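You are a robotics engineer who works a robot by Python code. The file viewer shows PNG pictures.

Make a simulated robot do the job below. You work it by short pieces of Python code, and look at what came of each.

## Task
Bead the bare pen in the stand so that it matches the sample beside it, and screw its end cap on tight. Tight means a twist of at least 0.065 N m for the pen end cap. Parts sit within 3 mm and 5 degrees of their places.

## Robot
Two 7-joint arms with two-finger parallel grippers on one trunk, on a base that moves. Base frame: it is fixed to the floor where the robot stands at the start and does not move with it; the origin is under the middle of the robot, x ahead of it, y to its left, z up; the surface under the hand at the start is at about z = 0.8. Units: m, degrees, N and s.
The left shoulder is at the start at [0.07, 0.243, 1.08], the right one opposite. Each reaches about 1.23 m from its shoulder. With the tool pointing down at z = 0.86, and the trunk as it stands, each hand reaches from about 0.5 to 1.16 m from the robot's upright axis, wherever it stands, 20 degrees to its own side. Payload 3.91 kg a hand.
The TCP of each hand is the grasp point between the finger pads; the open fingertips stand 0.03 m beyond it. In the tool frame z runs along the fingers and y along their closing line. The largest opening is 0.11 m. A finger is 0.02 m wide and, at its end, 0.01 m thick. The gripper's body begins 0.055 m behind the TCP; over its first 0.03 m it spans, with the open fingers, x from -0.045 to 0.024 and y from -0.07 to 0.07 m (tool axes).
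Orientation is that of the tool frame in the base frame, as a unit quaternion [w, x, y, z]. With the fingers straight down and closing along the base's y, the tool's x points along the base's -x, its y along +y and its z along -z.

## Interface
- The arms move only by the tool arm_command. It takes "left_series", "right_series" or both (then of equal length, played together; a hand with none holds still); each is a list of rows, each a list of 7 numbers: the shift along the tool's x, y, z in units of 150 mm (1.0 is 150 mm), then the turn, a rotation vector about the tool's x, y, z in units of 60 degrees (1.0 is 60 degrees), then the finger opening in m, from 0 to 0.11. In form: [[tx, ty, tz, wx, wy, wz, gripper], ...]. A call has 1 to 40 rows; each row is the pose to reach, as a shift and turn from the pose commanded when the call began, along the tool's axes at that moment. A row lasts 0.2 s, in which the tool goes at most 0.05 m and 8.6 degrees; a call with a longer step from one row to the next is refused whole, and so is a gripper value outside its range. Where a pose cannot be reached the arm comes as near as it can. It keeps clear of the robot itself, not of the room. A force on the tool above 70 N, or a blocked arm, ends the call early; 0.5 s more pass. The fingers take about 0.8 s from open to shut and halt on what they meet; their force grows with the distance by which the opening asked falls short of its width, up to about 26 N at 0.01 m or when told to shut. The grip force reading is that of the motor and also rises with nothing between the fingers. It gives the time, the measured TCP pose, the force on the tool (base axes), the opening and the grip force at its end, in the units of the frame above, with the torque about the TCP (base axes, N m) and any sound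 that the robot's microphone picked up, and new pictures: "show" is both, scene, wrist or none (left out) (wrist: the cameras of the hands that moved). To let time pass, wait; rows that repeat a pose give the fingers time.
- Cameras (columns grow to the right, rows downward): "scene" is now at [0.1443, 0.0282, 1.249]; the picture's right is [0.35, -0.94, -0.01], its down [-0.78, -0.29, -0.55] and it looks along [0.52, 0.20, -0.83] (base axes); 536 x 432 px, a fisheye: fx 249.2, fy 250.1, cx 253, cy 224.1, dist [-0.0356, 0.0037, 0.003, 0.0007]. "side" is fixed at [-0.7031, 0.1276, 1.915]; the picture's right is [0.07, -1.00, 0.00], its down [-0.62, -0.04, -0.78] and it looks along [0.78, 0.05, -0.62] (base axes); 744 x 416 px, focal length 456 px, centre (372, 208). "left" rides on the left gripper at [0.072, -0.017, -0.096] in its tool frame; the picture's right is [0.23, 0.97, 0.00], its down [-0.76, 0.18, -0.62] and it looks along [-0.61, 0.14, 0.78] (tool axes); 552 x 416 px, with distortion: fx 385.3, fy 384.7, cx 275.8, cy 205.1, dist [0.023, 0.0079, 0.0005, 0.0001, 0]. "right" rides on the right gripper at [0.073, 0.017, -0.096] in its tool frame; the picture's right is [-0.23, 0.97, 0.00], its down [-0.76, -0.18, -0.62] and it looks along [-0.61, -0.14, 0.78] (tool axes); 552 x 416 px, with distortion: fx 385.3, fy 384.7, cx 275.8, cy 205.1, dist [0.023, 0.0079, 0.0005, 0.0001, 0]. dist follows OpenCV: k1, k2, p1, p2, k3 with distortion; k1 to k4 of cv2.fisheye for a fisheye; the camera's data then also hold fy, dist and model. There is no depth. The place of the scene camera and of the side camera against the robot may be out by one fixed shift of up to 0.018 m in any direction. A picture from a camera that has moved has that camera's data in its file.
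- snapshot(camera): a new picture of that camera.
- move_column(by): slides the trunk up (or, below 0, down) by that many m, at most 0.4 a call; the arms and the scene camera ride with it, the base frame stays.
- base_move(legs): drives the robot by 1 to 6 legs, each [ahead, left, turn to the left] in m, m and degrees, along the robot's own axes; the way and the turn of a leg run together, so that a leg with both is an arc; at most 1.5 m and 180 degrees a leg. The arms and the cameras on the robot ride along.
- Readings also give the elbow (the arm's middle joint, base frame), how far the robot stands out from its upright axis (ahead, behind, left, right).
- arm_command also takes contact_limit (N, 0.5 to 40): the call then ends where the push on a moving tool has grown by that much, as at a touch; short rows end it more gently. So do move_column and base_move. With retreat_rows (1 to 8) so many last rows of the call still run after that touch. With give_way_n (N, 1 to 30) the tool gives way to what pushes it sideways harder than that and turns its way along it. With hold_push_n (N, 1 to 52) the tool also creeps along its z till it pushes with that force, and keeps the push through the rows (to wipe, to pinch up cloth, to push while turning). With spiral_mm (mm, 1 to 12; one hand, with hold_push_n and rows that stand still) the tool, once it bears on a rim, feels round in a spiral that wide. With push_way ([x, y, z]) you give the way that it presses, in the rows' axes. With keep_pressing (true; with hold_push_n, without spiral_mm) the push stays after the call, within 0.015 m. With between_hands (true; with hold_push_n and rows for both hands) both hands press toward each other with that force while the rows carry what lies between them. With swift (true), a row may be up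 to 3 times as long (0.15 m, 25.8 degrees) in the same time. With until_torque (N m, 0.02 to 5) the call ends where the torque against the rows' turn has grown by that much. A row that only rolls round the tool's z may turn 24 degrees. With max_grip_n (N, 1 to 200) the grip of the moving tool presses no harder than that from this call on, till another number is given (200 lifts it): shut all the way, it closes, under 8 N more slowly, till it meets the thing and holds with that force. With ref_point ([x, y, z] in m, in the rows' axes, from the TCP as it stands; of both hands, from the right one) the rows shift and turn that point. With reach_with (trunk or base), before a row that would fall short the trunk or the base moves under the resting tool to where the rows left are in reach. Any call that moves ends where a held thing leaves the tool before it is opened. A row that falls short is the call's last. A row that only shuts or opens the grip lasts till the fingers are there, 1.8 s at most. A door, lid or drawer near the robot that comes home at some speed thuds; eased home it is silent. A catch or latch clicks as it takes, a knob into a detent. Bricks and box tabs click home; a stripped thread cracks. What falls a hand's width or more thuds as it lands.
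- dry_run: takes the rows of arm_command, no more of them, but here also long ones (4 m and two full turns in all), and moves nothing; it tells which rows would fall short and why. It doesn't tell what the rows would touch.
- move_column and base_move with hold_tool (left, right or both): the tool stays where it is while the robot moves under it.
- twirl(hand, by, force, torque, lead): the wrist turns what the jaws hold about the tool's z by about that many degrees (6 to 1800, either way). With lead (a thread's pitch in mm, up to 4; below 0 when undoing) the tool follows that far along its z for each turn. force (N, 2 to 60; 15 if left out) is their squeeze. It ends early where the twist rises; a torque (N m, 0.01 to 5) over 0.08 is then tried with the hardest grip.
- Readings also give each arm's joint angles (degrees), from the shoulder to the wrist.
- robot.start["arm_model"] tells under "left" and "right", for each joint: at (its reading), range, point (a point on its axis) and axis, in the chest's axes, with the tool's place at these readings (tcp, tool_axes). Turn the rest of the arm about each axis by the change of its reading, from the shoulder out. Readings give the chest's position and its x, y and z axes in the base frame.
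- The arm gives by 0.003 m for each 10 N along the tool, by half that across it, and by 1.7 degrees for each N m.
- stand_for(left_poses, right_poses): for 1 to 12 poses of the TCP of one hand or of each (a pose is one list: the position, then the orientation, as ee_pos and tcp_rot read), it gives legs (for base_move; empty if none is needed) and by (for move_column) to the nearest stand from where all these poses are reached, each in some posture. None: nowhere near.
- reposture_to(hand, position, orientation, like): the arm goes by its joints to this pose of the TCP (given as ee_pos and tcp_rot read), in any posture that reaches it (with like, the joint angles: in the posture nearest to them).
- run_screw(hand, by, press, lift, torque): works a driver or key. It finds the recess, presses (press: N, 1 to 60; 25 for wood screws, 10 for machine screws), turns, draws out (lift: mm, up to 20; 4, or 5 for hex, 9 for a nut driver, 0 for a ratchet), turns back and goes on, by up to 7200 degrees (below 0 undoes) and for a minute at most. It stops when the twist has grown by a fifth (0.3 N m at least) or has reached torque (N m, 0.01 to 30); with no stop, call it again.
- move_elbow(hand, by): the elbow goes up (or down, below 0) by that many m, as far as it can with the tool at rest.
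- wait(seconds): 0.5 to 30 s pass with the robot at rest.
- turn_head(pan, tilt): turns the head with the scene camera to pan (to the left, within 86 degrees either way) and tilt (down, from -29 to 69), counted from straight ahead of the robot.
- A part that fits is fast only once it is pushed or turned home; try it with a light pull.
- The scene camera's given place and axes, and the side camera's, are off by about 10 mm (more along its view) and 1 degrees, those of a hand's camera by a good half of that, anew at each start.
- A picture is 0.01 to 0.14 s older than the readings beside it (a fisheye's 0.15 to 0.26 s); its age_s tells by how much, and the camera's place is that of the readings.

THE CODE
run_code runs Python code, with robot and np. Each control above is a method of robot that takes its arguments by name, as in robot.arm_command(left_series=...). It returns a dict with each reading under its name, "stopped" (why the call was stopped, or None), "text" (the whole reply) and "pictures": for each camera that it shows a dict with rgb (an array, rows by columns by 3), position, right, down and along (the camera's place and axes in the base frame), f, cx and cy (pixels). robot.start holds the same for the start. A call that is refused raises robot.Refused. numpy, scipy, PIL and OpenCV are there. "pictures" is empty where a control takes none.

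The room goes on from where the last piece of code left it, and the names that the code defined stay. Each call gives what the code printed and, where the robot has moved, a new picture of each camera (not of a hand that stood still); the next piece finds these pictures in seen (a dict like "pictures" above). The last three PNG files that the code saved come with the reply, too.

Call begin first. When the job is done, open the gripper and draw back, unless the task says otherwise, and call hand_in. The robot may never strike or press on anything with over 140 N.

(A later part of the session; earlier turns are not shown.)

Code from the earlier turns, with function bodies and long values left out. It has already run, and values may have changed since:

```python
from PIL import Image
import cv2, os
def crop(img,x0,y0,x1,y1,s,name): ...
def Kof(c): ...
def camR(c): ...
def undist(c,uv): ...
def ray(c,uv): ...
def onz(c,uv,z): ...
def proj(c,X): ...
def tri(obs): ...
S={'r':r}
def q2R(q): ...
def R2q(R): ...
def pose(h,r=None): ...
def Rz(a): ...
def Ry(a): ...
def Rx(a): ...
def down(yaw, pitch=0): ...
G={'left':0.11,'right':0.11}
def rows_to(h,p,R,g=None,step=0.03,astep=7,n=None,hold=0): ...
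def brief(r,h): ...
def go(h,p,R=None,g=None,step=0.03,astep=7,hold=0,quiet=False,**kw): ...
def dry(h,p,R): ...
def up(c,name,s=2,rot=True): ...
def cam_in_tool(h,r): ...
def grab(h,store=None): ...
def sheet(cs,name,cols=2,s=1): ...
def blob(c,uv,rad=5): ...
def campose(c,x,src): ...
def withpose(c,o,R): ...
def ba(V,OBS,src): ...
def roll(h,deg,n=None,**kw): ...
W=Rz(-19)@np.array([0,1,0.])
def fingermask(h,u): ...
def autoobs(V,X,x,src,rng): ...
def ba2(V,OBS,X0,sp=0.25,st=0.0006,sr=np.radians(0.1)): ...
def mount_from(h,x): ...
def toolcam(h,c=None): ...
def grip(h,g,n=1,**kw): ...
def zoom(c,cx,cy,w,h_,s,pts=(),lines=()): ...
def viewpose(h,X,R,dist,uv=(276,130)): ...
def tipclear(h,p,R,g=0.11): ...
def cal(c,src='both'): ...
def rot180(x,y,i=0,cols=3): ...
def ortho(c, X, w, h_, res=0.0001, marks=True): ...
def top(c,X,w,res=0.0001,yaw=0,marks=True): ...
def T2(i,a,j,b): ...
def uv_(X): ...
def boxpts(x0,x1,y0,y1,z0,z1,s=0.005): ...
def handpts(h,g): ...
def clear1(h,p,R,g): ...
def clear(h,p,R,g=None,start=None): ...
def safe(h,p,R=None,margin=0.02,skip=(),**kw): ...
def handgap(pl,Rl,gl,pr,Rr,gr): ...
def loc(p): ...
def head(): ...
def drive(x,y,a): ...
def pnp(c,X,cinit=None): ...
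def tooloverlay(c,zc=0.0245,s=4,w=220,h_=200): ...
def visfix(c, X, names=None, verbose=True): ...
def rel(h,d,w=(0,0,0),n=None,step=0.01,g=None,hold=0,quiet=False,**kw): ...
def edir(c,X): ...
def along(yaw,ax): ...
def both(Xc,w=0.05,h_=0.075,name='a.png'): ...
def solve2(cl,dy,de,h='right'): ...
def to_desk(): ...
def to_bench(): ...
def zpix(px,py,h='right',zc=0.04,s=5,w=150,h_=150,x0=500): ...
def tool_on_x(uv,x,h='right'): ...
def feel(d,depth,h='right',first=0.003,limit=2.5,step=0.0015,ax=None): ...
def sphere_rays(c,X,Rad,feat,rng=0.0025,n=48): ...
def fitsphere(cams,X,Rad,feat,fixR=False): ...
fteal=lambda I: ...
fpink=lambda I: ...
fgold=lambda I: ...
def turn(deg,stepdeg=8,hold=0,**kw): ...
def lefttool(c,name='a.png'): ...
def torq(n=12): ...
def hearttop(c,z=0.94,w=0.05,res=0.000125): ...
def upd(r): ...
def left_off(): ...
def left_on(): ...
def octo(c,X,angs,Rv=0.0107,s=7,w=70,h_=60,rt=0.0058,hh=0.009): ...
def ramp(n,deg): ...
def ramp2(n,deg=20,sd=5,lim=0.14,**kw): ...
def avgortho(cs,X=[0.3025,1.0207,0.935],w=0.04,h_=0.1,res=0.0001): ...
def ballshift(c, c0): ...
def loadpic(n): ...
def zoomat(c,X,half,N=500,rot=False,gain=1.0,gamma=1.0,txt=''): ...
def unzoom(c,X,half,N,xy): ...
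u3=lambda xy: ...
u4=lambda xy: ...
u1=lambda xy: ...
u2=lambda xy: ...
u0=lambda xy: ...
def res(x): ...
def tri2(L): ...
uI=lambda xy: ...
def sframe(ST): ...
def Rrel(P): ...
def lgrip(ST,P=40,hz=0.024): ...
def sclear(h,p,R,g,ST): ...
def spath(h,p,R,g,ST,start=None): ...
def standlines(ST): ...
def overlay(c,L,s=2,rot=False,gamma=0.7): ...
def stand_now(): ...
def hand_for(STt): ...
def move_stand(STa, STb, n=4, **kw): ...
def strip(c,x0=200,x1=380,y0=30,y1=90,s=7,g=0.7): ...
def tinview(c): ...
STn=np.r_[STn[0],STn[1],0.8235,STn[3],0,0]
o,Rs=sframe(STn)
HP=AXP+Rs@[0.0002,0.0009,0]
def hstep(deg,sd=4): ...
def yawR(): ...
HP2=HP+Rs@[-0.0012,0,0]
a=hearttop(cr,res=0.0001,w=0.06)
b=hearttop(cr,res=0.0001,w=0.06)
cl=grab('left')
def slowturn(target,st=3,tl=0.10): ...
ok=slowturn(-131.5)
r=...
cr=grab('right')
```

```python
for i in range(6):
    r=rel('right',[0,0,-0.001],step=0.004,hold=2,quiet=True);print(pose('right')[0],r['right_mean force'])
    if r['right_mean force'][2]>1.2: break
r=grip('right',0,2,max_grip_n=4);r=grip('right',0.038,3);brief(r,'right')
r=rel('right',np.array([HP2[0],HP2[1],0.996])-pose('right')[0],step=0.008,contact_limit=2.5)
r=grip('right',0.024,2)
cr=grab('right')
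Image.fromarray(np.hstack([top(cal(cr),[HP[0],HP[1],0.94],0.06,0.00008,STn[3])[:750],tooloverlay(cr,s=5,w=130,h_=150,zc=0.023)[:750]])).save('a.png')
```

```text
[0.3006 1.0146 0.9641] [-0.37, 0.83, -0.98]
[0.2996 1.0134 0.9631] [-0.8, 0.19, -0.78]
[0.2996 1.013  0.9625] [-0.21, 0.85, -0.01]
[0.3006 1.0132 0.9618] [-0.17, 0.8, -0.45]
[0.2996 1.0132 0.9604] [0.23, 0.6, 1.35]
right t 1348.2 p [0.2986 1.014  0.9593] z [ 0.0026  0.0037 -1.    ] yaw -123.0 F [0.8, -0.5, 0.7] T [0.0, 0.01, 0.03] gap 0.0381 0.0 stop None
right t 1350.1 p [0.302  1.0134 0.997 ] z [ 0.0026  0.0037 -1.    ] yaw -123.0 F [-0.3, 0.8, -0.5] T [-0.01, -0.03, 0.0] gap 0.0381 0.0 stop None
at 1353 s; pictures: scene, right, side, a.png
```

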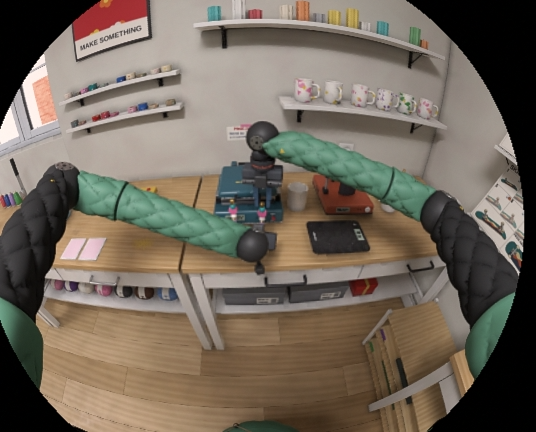

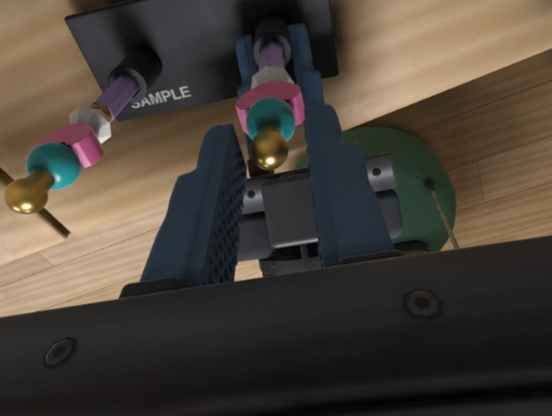

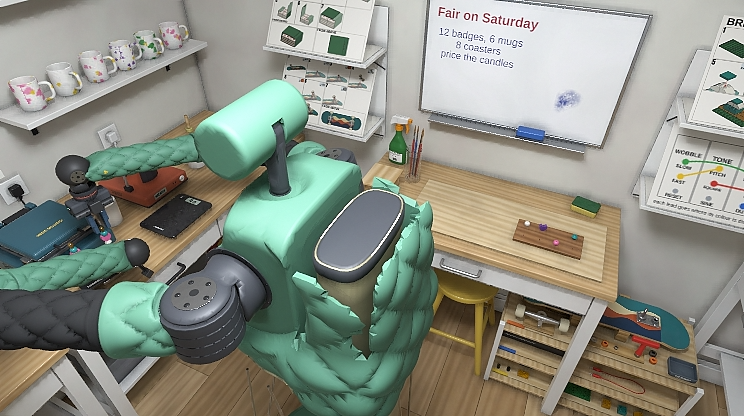

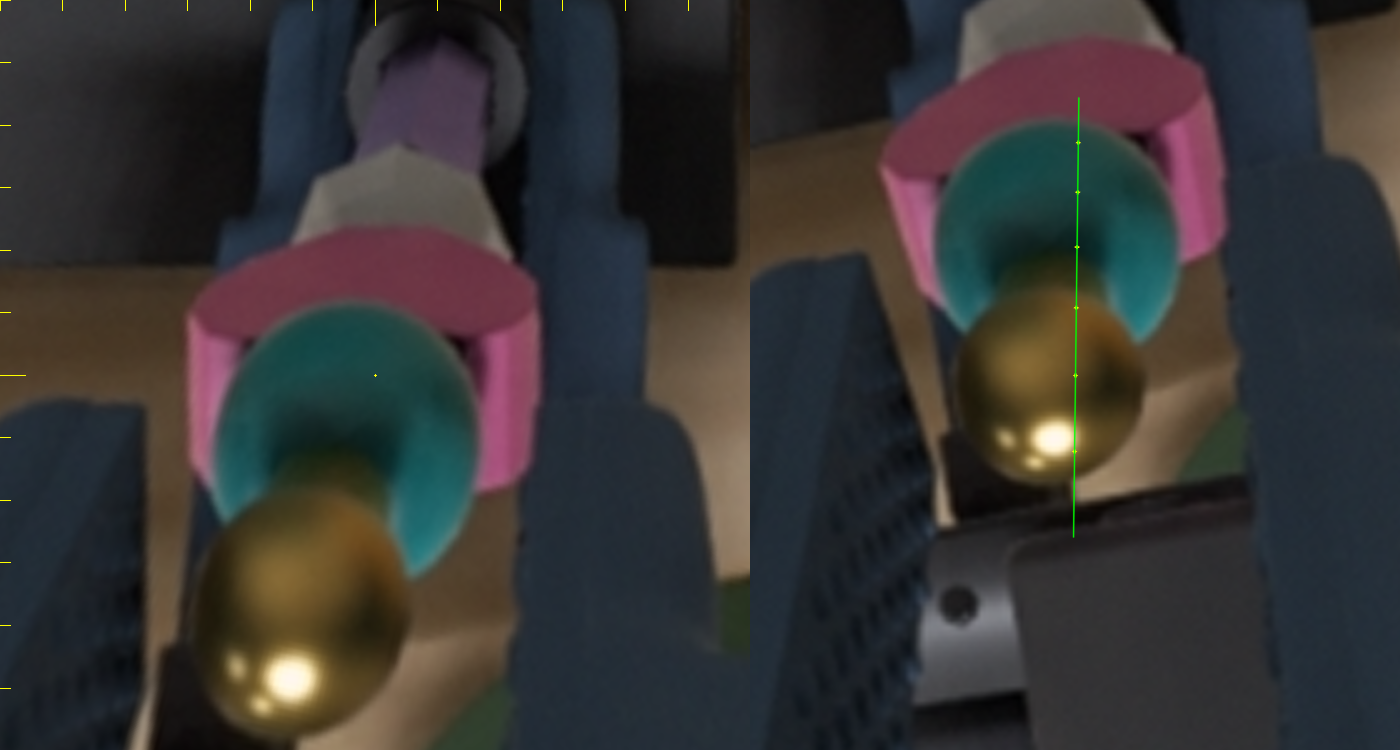

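```python
r=rel('right',Rs@[-0.0016,-0.0008,-0.001],step=0.004,hold=1)
r=grip('right',0,1,max_grip_n=8);brief(r,'right')
r=grip('right',0,2,max_grip_n=200);brief(r,'right')
c0=grab('right');y0=yawR()
r=turn(45,2.5,until_torque=0.08);print('turned',y0-yawR())
T,L=torq(3)
cr=grab('right')
Image.fromarray(np.hstack([top(cal(c0),[HP[0],HP[1],0.94],0.06,0.0001,STn[3]),top(cal(cr),[HP[0],HP[1],0.94],0.06,0.0001,STn[3])])).save('a.png')
```

```text
right t 1353.0 p [0.3004 1.0145 0.9959] z [-0.0008 -0.0027 -1.    ] yaw -123.0 F [-0.9, -0.6, 0.1] T [0.02, 0.0, 0.03] gap 0.0239 0.1 stop None
right t 1354.4 p [0.2986 1.0127 0.9965] z [-0.0019  0.0035 -1.    ] yaw -122.9 F [0.5, 0.0, 1.5] T [0.02, 0.03, -0.01] gap 0.0126 6.5 stop None
right t 1355.1 p [0.2989 1.0129 0.9965] z [-0.0019  0.0035 -1.    ] yaw -122.9 F [-0.4, 0.6, 2.4] T [0.01, 0.03, 0.01] gap 0.0125 24.7 stop None
EXTRA {'stopped in row 5 (right hand)': 'the torque grew by the amount asked; the commanded pose is now the measured one'}
right t 1357.0 p [0.2987 1.0126 0.9965] z [-0.0026  0.001  -1.    ] yaw -131.6 F [-0.7, 0.4, 1.6] T [-0.01, 0.0, 0.03] gap 0.0125 24.6 stop stopped in row 5 (right hand): the torque grew by the amount asked; the commanded pose is now the measured one
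[73.7, 27.1, -73.4, 96.4, -104.1, 99.9, 85.4] ["right joints allow a turn about the tool's z of: [90.0, -250.0]", 'stopped in row 5 (right hand): the torque grew by the amount asked; the commanded pose is now the measured one']
turned 8.715479733694579
right T [-0.01    0.0167  0.0433] +- 0.011863420280034792 [0.07 0.04 0.02] left T [-0.0033 -0.0133 -0.01  ] F [-0.83, 0.07, 1.93]
at 1359 s; pictures: scene, right, side, a.png
```

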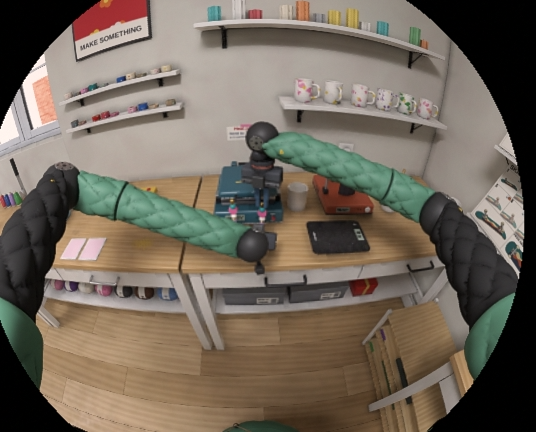

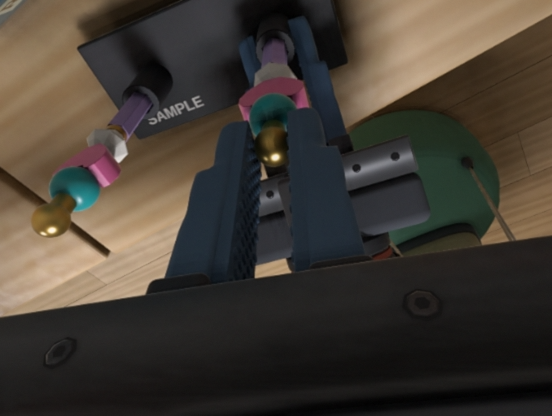

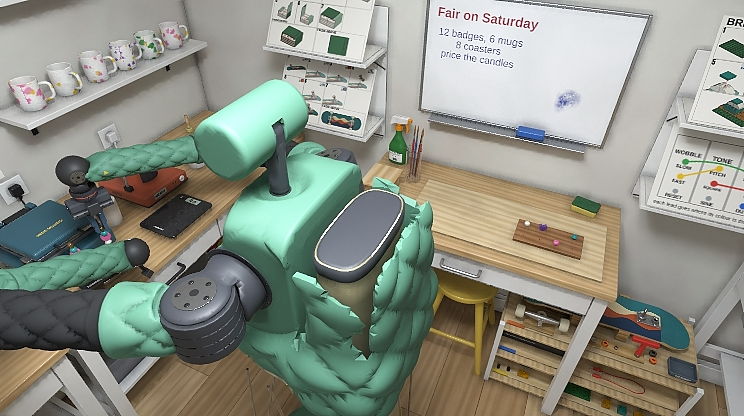

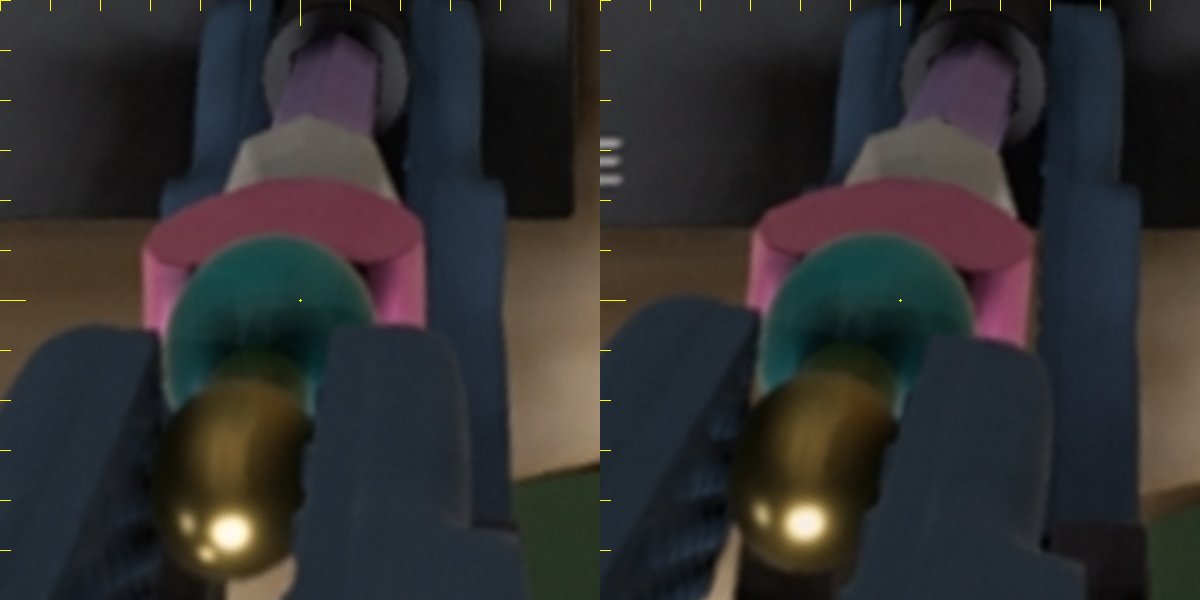

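```python
Ts=[]
for i in range(6):
    r=upd(robot.arm_command(right_series=[[0,0,0,0,0,5/60,0]],until_torque=0.2));Ts.append(r['right_ft_torque'][2])
    print('%.1f'%yawR(),r['right_ft_torque'],r['right_ft_force'],r['right_finger_gap'],r['stopped'],[l for l in r['text'].split('\n') if not l.startswith(('left','right','chest','head','stands','robot','trunk','clock'))])
print(np.mean(Ts))
cr=grab('right')
Image.fromarray(top(cal(cr),[HP[0],HP[1],0.94],0.06,0.00008,STn[3])).save('a.png')
```

```text
-135.9 [0.03, 0.1, 0.12] [-1.0, -0.4, 2.4] 0.0123 None []
-140.8 [-0.01, 0.01, 0.11] [-0.9, -0.4, 1.6] 0.0119 None []
-146.3 [-0.02, 0.03, 0.1] [0.3, 0.6, 0.5] 0.0127 None []
-151.4 [-0.02, 0.0, 0.1] [-1.2, 0.6, 1.9] 0.0127 None []
-156.2 [0.09, 0.0, 0.08] [-0.6, 1.6, -0.3] 0.0119 None []
-161.1 [0.02, 0.02, 0.12] [-0.6, -0.2, 0.7] 0.0124 None []
0.10499999999999998
at 1363 s; pictures: scene, right, side, a.png
```

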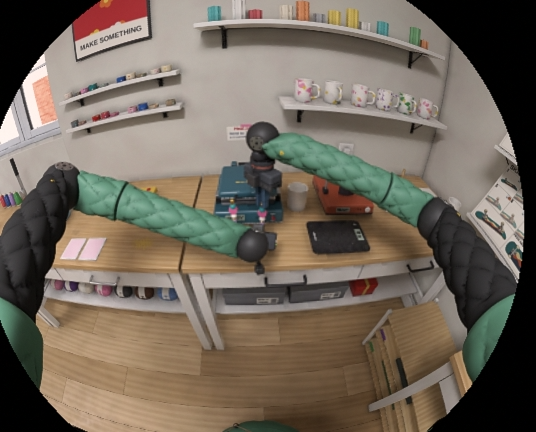

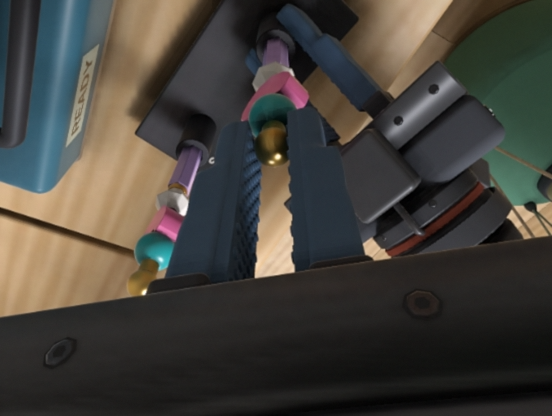

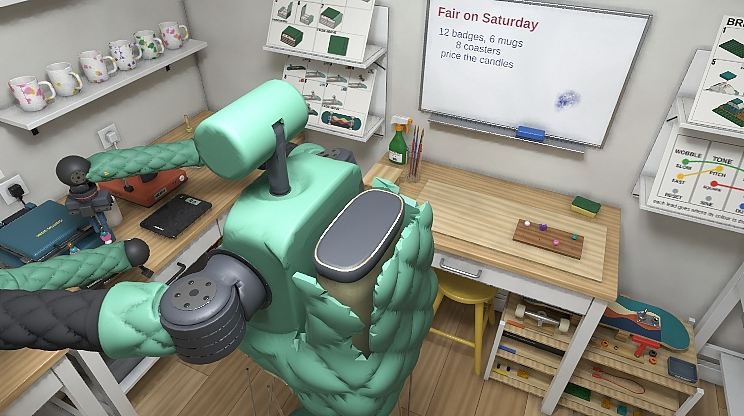

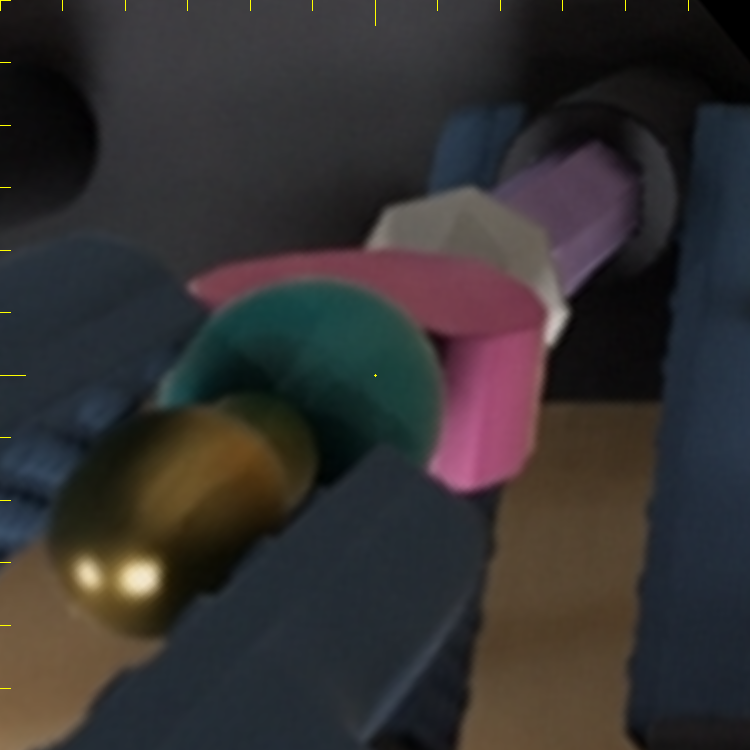

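```python
r=turn(-4,2,hold=2)
r=grip('right',0,2,max_grip_n=4);r=grip('right',0.026,3);brief(r,'right')
r=rel('right',[0,0,0.02],step=0.008,contact_limit=2.5)
r=turn(-34,8)
cr=grab('right')
Image.fromarray(top(cal(cr),[HP[0],HP[1],0.94],0.06,0.00008,STn[3])).save('a.png')
```

```text
right t 1364.0 p [0.2989 1.0129 0.9965] z [-0.0043  0.0012 -1.    ] yaw -157.3 F [-0.1, 0.2, 1.1] T [0.03, 0.03, -0.02] gap 0.0124 24.5 stop None
[72.2, 26.7, -71.4, 96.4, -105.4, 101.2, 110.8] ["right joints allow a turn about the tool's z of: [60.0, -280.0]"]
right t 1365.7 p [0.3012 1.0131 0.9973] z [-0.0063  0.0008 -1.    ] yaw -157.2 F [-0.2, -0.5, -0.1] T [0.02, -0.05, 0.02] gap 0.0262 0.1 stop None
right t 1367.0 p [0.2995 1.0141 1.0145] z [-0.0067  0.0027 -1.    ] yaw -157.3 F [0.2, 1.1, 0.2] T [0.02, 0.03, -0.03] gap 0.0262 0.0 stop None
right t 1368.4 p [0.3   1.014 1.015] z [-0.0045 -0.0001 -1.    ] yaw -123.3 F [0.3, 0.0, -0.6] T [0.02, -0.02, 0.01] gap 0.0262 0.0 stop None
[76.2, 27.4, -74.6, 96.6, -101.7, 99.6, 77.9] ["right joints allow a turn about the tool's z of: [100.0, -250.0]"]
at 1369 s; pictures: scene, right, side, a.png
```

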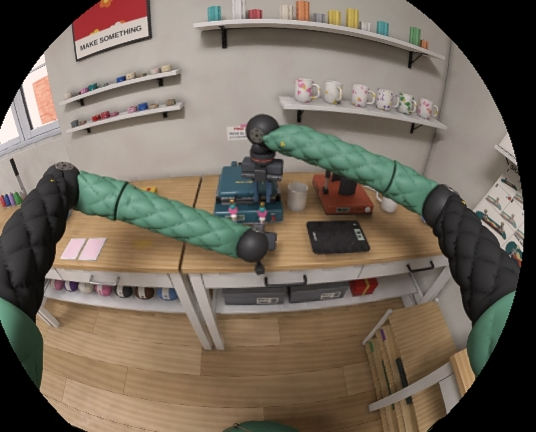

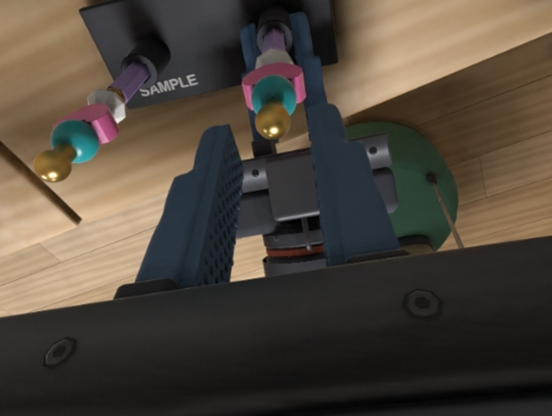

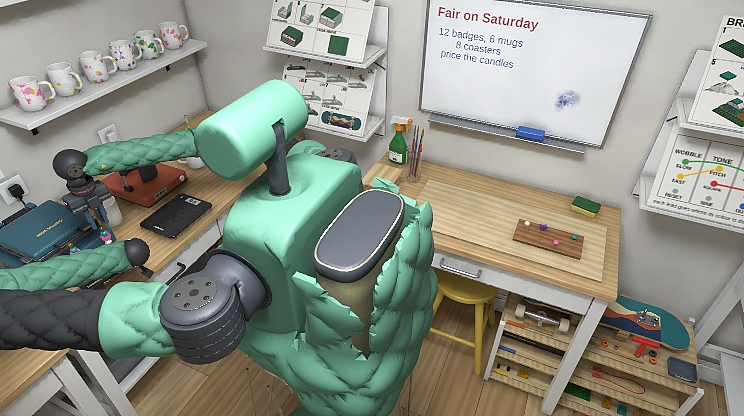

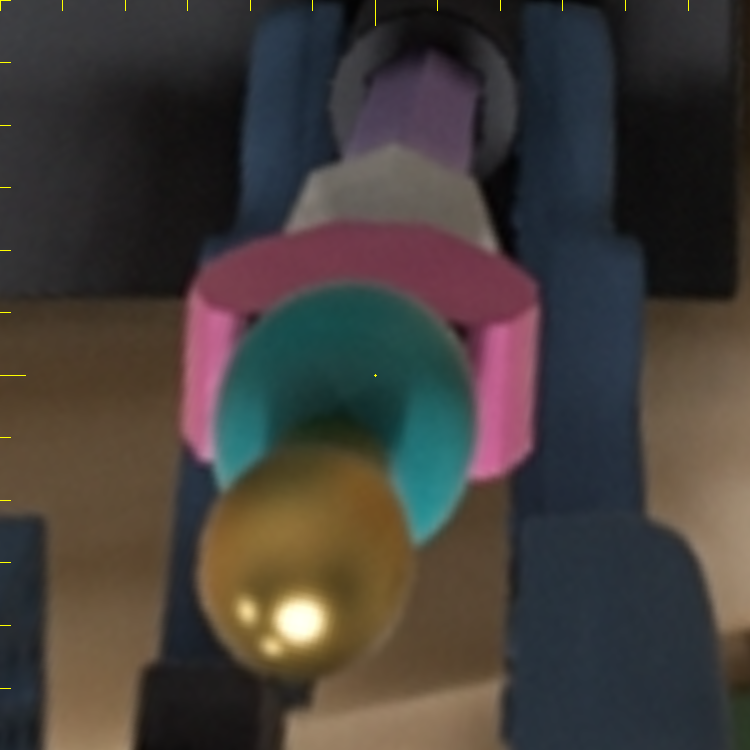

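```python
r=rel('right',[0,0,0.06],step=0.015,contact_limit=3)
r=grip('left',0,2,max_grip_n=5);r=grip('left',0.046,3);brief(r,'left')
pl,Rl=pose('left');pb=pl-0.06*Rs[:,1]+[0,0,0.02];print(spath('left',pb,Rl,0.046,STn))
r=rel('left',pb-pl,step=0.008,contact_limit=3)
# observer pose, square to the stand
Ro=Rs@Rrel(35);Xm=o+Rs@[0.045,0,0.11];Xsamp=o+Rs@[-0.045,0,0.11]
po=viewpose('left',Xm,Ro,0.23,uv=(290,105));print(po,spath('left',po,Ro,0.11,STn),robot.dry_run(left_series=rows_to('left',po,Ro))['text'][:200])
print(spath('left',po-0.09*Rs[:,0],Ro,0.11,STn,start=(po,Ro)),robot.dry_run(left_series=rows_to('left',po-0.09*Rs[:,0],Ro))['text'][:200])
```

```text
right t 1371.8 p [0.2984 1.0134 1.0755] z [-0.0027  0.0008 -1.    ] yaw -123.5 F [0.4, 0.1, -0.2] T [0.0, -0.02, 0.0] gap 0.0262 0.0 stop None
left t 1374.2 p [0.2903 0.997  0.8583] z [ 0.4405  0.6735 -0.5936] yaw 57.1 F [0.1, 0.1, -0.4] T [-0.03, 0.0, 0.0] gap 0.0461 0.1 stop None
{'sample': 0.0244, 'mine': 0.0118, 'plate': 0.0081, 'hot': 0.0695, 'sw': 0.0645, 'bench': 0.017}
left t 1377.2 p [0.2557 0.9459 0.8761] z [ 0.4413  0.6733 -0.5933] yaw 56.9 F [0.4, -0.6, 0.4] T [-0.03, -0.05, -0.03] gap 0.0461 0.2 stop None
[0.2444 0.9085 0.9815] {'sample': 0.0422, 'mine': 0.0616, 'plate': 0.036, 'bench': 0.0373} every row is in reach
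{'sample': 0.071, 'mine': 0.071} every row is in reach
at 1377 s; pictures: scene, right, left, side
```

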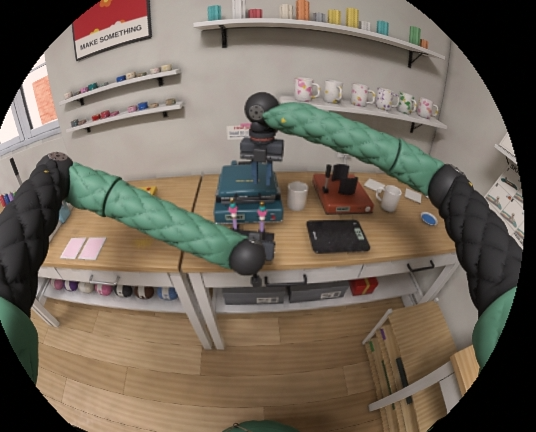

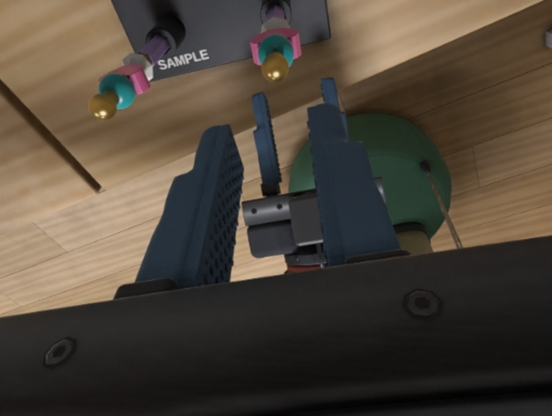

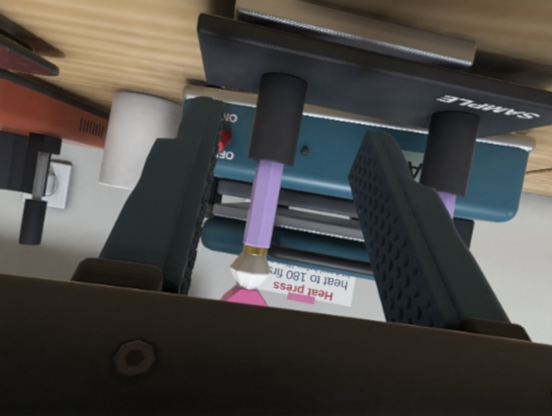

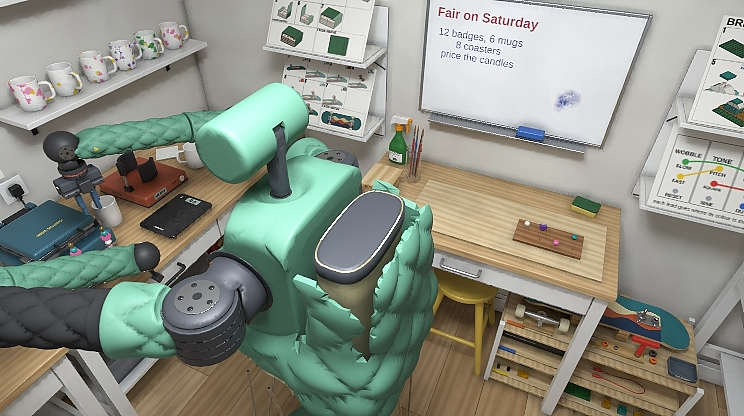

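```python
cTin=grab('left')
pl,Rl=pose('left')
r=rel('left',-0.03*Rs[:,1]+[0,0,0.03],step=0.01,contact_limit=4,quiet=True)
r=go('left',po,Ro,step=0.02,g=0.11,contact_limit=5)
F1=[grab('left') for i in range(4)]
r=rel('left',-0.09*Rs[:,0],step=0.02,contact_limit=5)
F2=[grab('left') for i in range(4)]
A=[avgortho(F1,Xm,w=0.05,h_=0.11),avgortho(F2,Xsamp,w=0.05,h_=0.11)]
Image.fromarray(np.hstack(A)).save('a.png')
```

```text
left t 1383.4 p [0.2435 0.9085 0.9818] z [ 0.4536  0.685  -0.5701] yaw 56.2 F [0.5, -0.2, 0.6] T [0.0, 0.02, 0.03] gap 0.1094 0.0 stop None
left t 1390.0 p [0.1683 0.9589 0.979 ] z [ 0.4517  0.6865 -0.5697] yaw 56.3 F [0.6, -0.8, 0.5] T [-0.04, 0.02, -0.01] gap 0.1094 0.0 stop None
at 1392 s; pictures: scene, left, side, a.png
```

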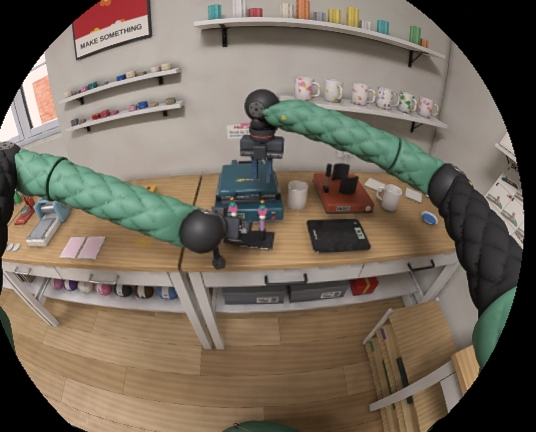

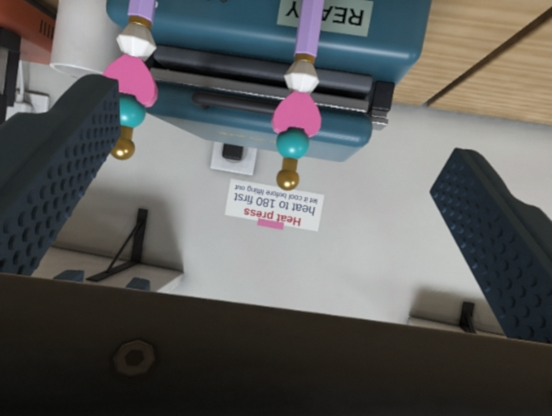

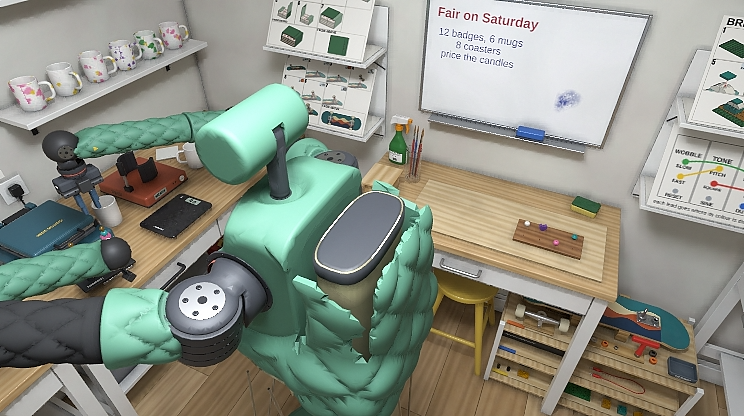

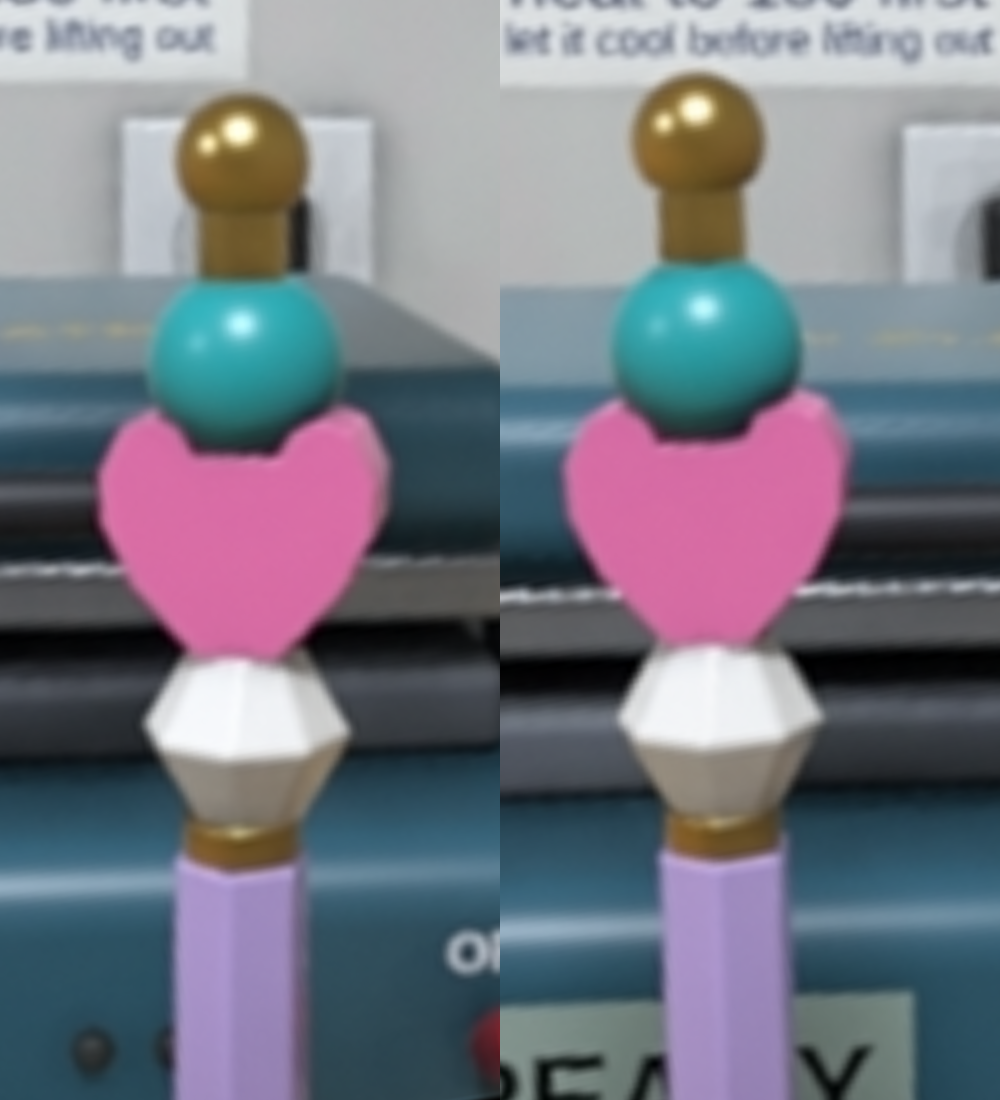

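```python
Image.fromarray(overlay(cTin,standlines(STn),rot=True)).save('c.png')
pl,Rl=pose('left')
r=go('left',pl-0.07*W+[0,0,0.09],Rl,step=0.02,contact_limit=6)
r=grip('right',0.11,4)
r=rel('right',[0,0,0.06],step=0.02,contact_limit=5)
for h,p,R in (('left',loc([0.6,0.25,1.17]),down(head())),('right',loc([0.6,-0.25,1.15]),down(head()-30))):
    print(h,p,spath(h,p,R,0.11,STn),robot.dry_run(**{h+'_series':rows_to(h,p,R)})['text'][:250])
print(S['r']['right_joint angles'],S['r']['left_joint angles'])
```

```text
left t 1397.0 p [0.1464 0.8921 1.0707] z [ 0.4516  0.6872 -0.5691] yaw 56.3 F [0.5, 1.0, -0.1] T [0.01, 0.0, 0.01] gap 0.1094 0.1 stop None
right t 1402.0 p [0.3001 1.0132 1.1359] z [-0.0035 -0.0019 -1.    ] yaw -123.5 F [0.0, -0.3, -0.5] T [-0.01, -0.01, -0.01] gap 0.1101 0.0 stop None
left [-0.0313  0.9307  1.17  ] {} every row is in reach
right [0.4329 0.745  1.15  ] {} every row is in reach
[88.4, 27.8, -77.7, 95.9, -90.8, 101.3, 79.4] [109.8, 40.7, -119.4, 141.1, -151.8, 74.7, -74.3]
at 1402 s; pictures: scene, right, left, side, c.png
```

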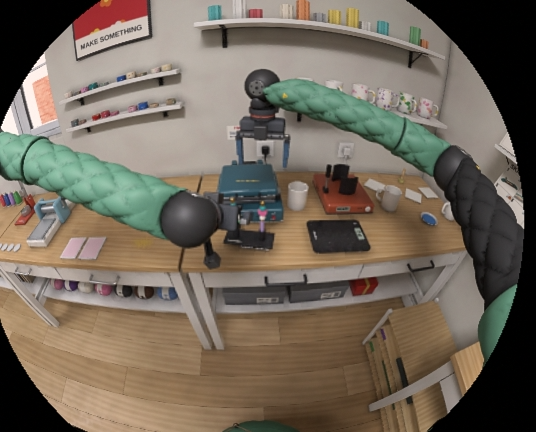

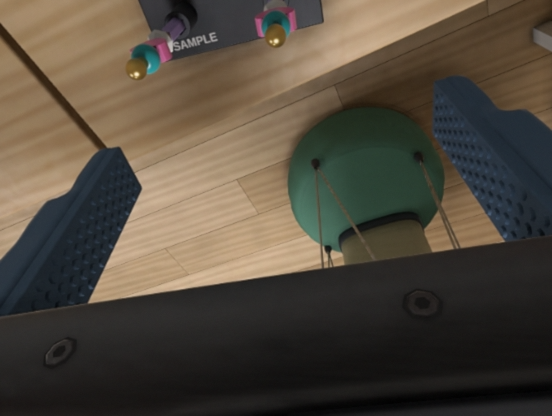

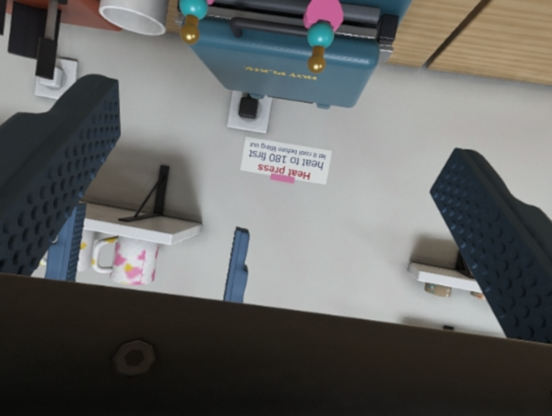

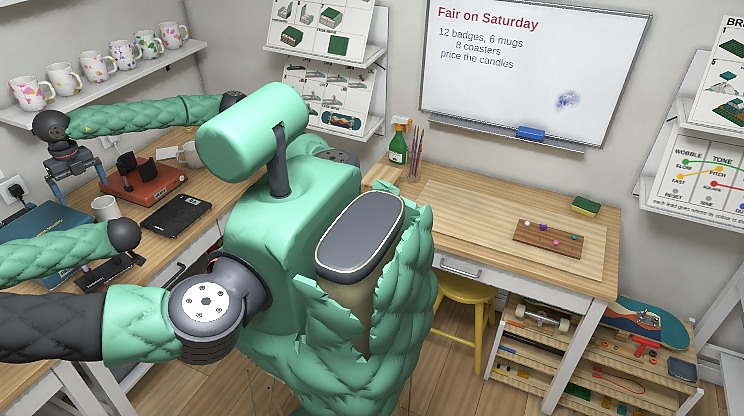

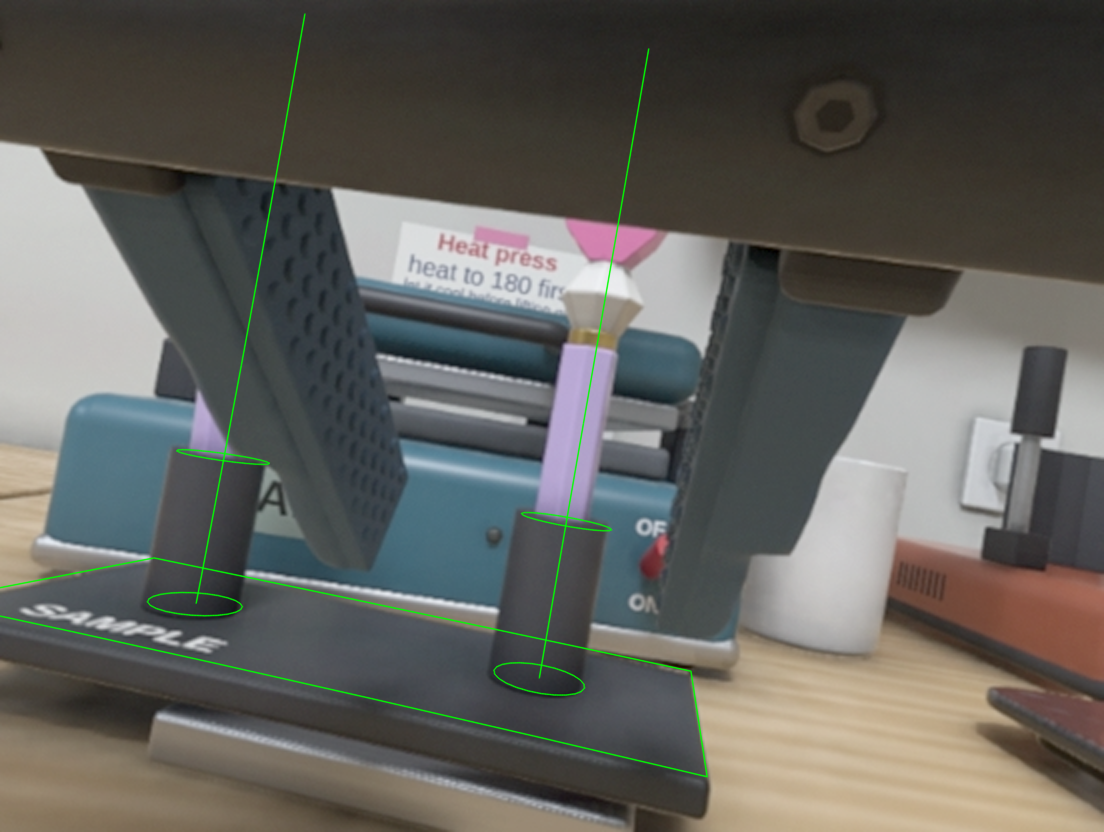

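```python
r=go('right',loc([0.6,-0.25,1.15]),down(head()-30),step=0.02,astep=6)
r=go('left',loc([0.6,0.25,1.17]),down(head()),step=0.02,astep=6)
sA=robot.snapshot(camera='scene')['pictures']['scene']
r=upd(robot.wait(seconds=20));print([l for l in r['text'].split('\n') if not l.startswith(('left','right','chest','head','stands','robot','trunk','clock'))],r['left_finger_gap'],r['right_finger_gap'])
sB=robot.snapshot(camera='scene')['pictures']['scene'];sd=robot.snapshot(camera='side')['pictures']['side']
Xs_=[0.25,1.05,0.88]
Image.fromarray(np.hstack([zoomat(loadpic('111_scene'),Xs_,0.16,500,txt='start'),zoomat(sA,Xs_,0.16,500,txt='now'),zoomat(sB,Xs_,0.16,500,txt='+20 s')])).save('a.png')
Image.fromarray(np.vstack([loadpic('111_side')['rgb'],sd['rgb']])).resize((1116,1248),Image.LANCZOS).save('b.png')
Image.fromarray(np.hstack([loadpic('111_scene')['rgb'],sB['rgb']])).resize((1608,648),Image.LANCZOS).save('c.png')
```

```text
right t 1408.0 p [0.4356 0.7435 1.1473] z [ 0.0012  0.0025 -1.    ] yaw 38.5 F [1.2, 0.1, 1.0] T [0.04, 0.04, 0.03] gap 0.1101 0.2 stop None
left t 1411.3 p [-0.0353  0.9298  1.17  ] z [ 0.0045 -0.0066 -1.    ] yaw 68.1 F [0.1, -0.4, 0.3] T [0.0, -0.01, 0.01] gap 0.1094 0.0 stop None
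[] 0.1094 0.1101
at 1431 s; pictures: scene, right, left, side, a.png, b.png, c.png
```

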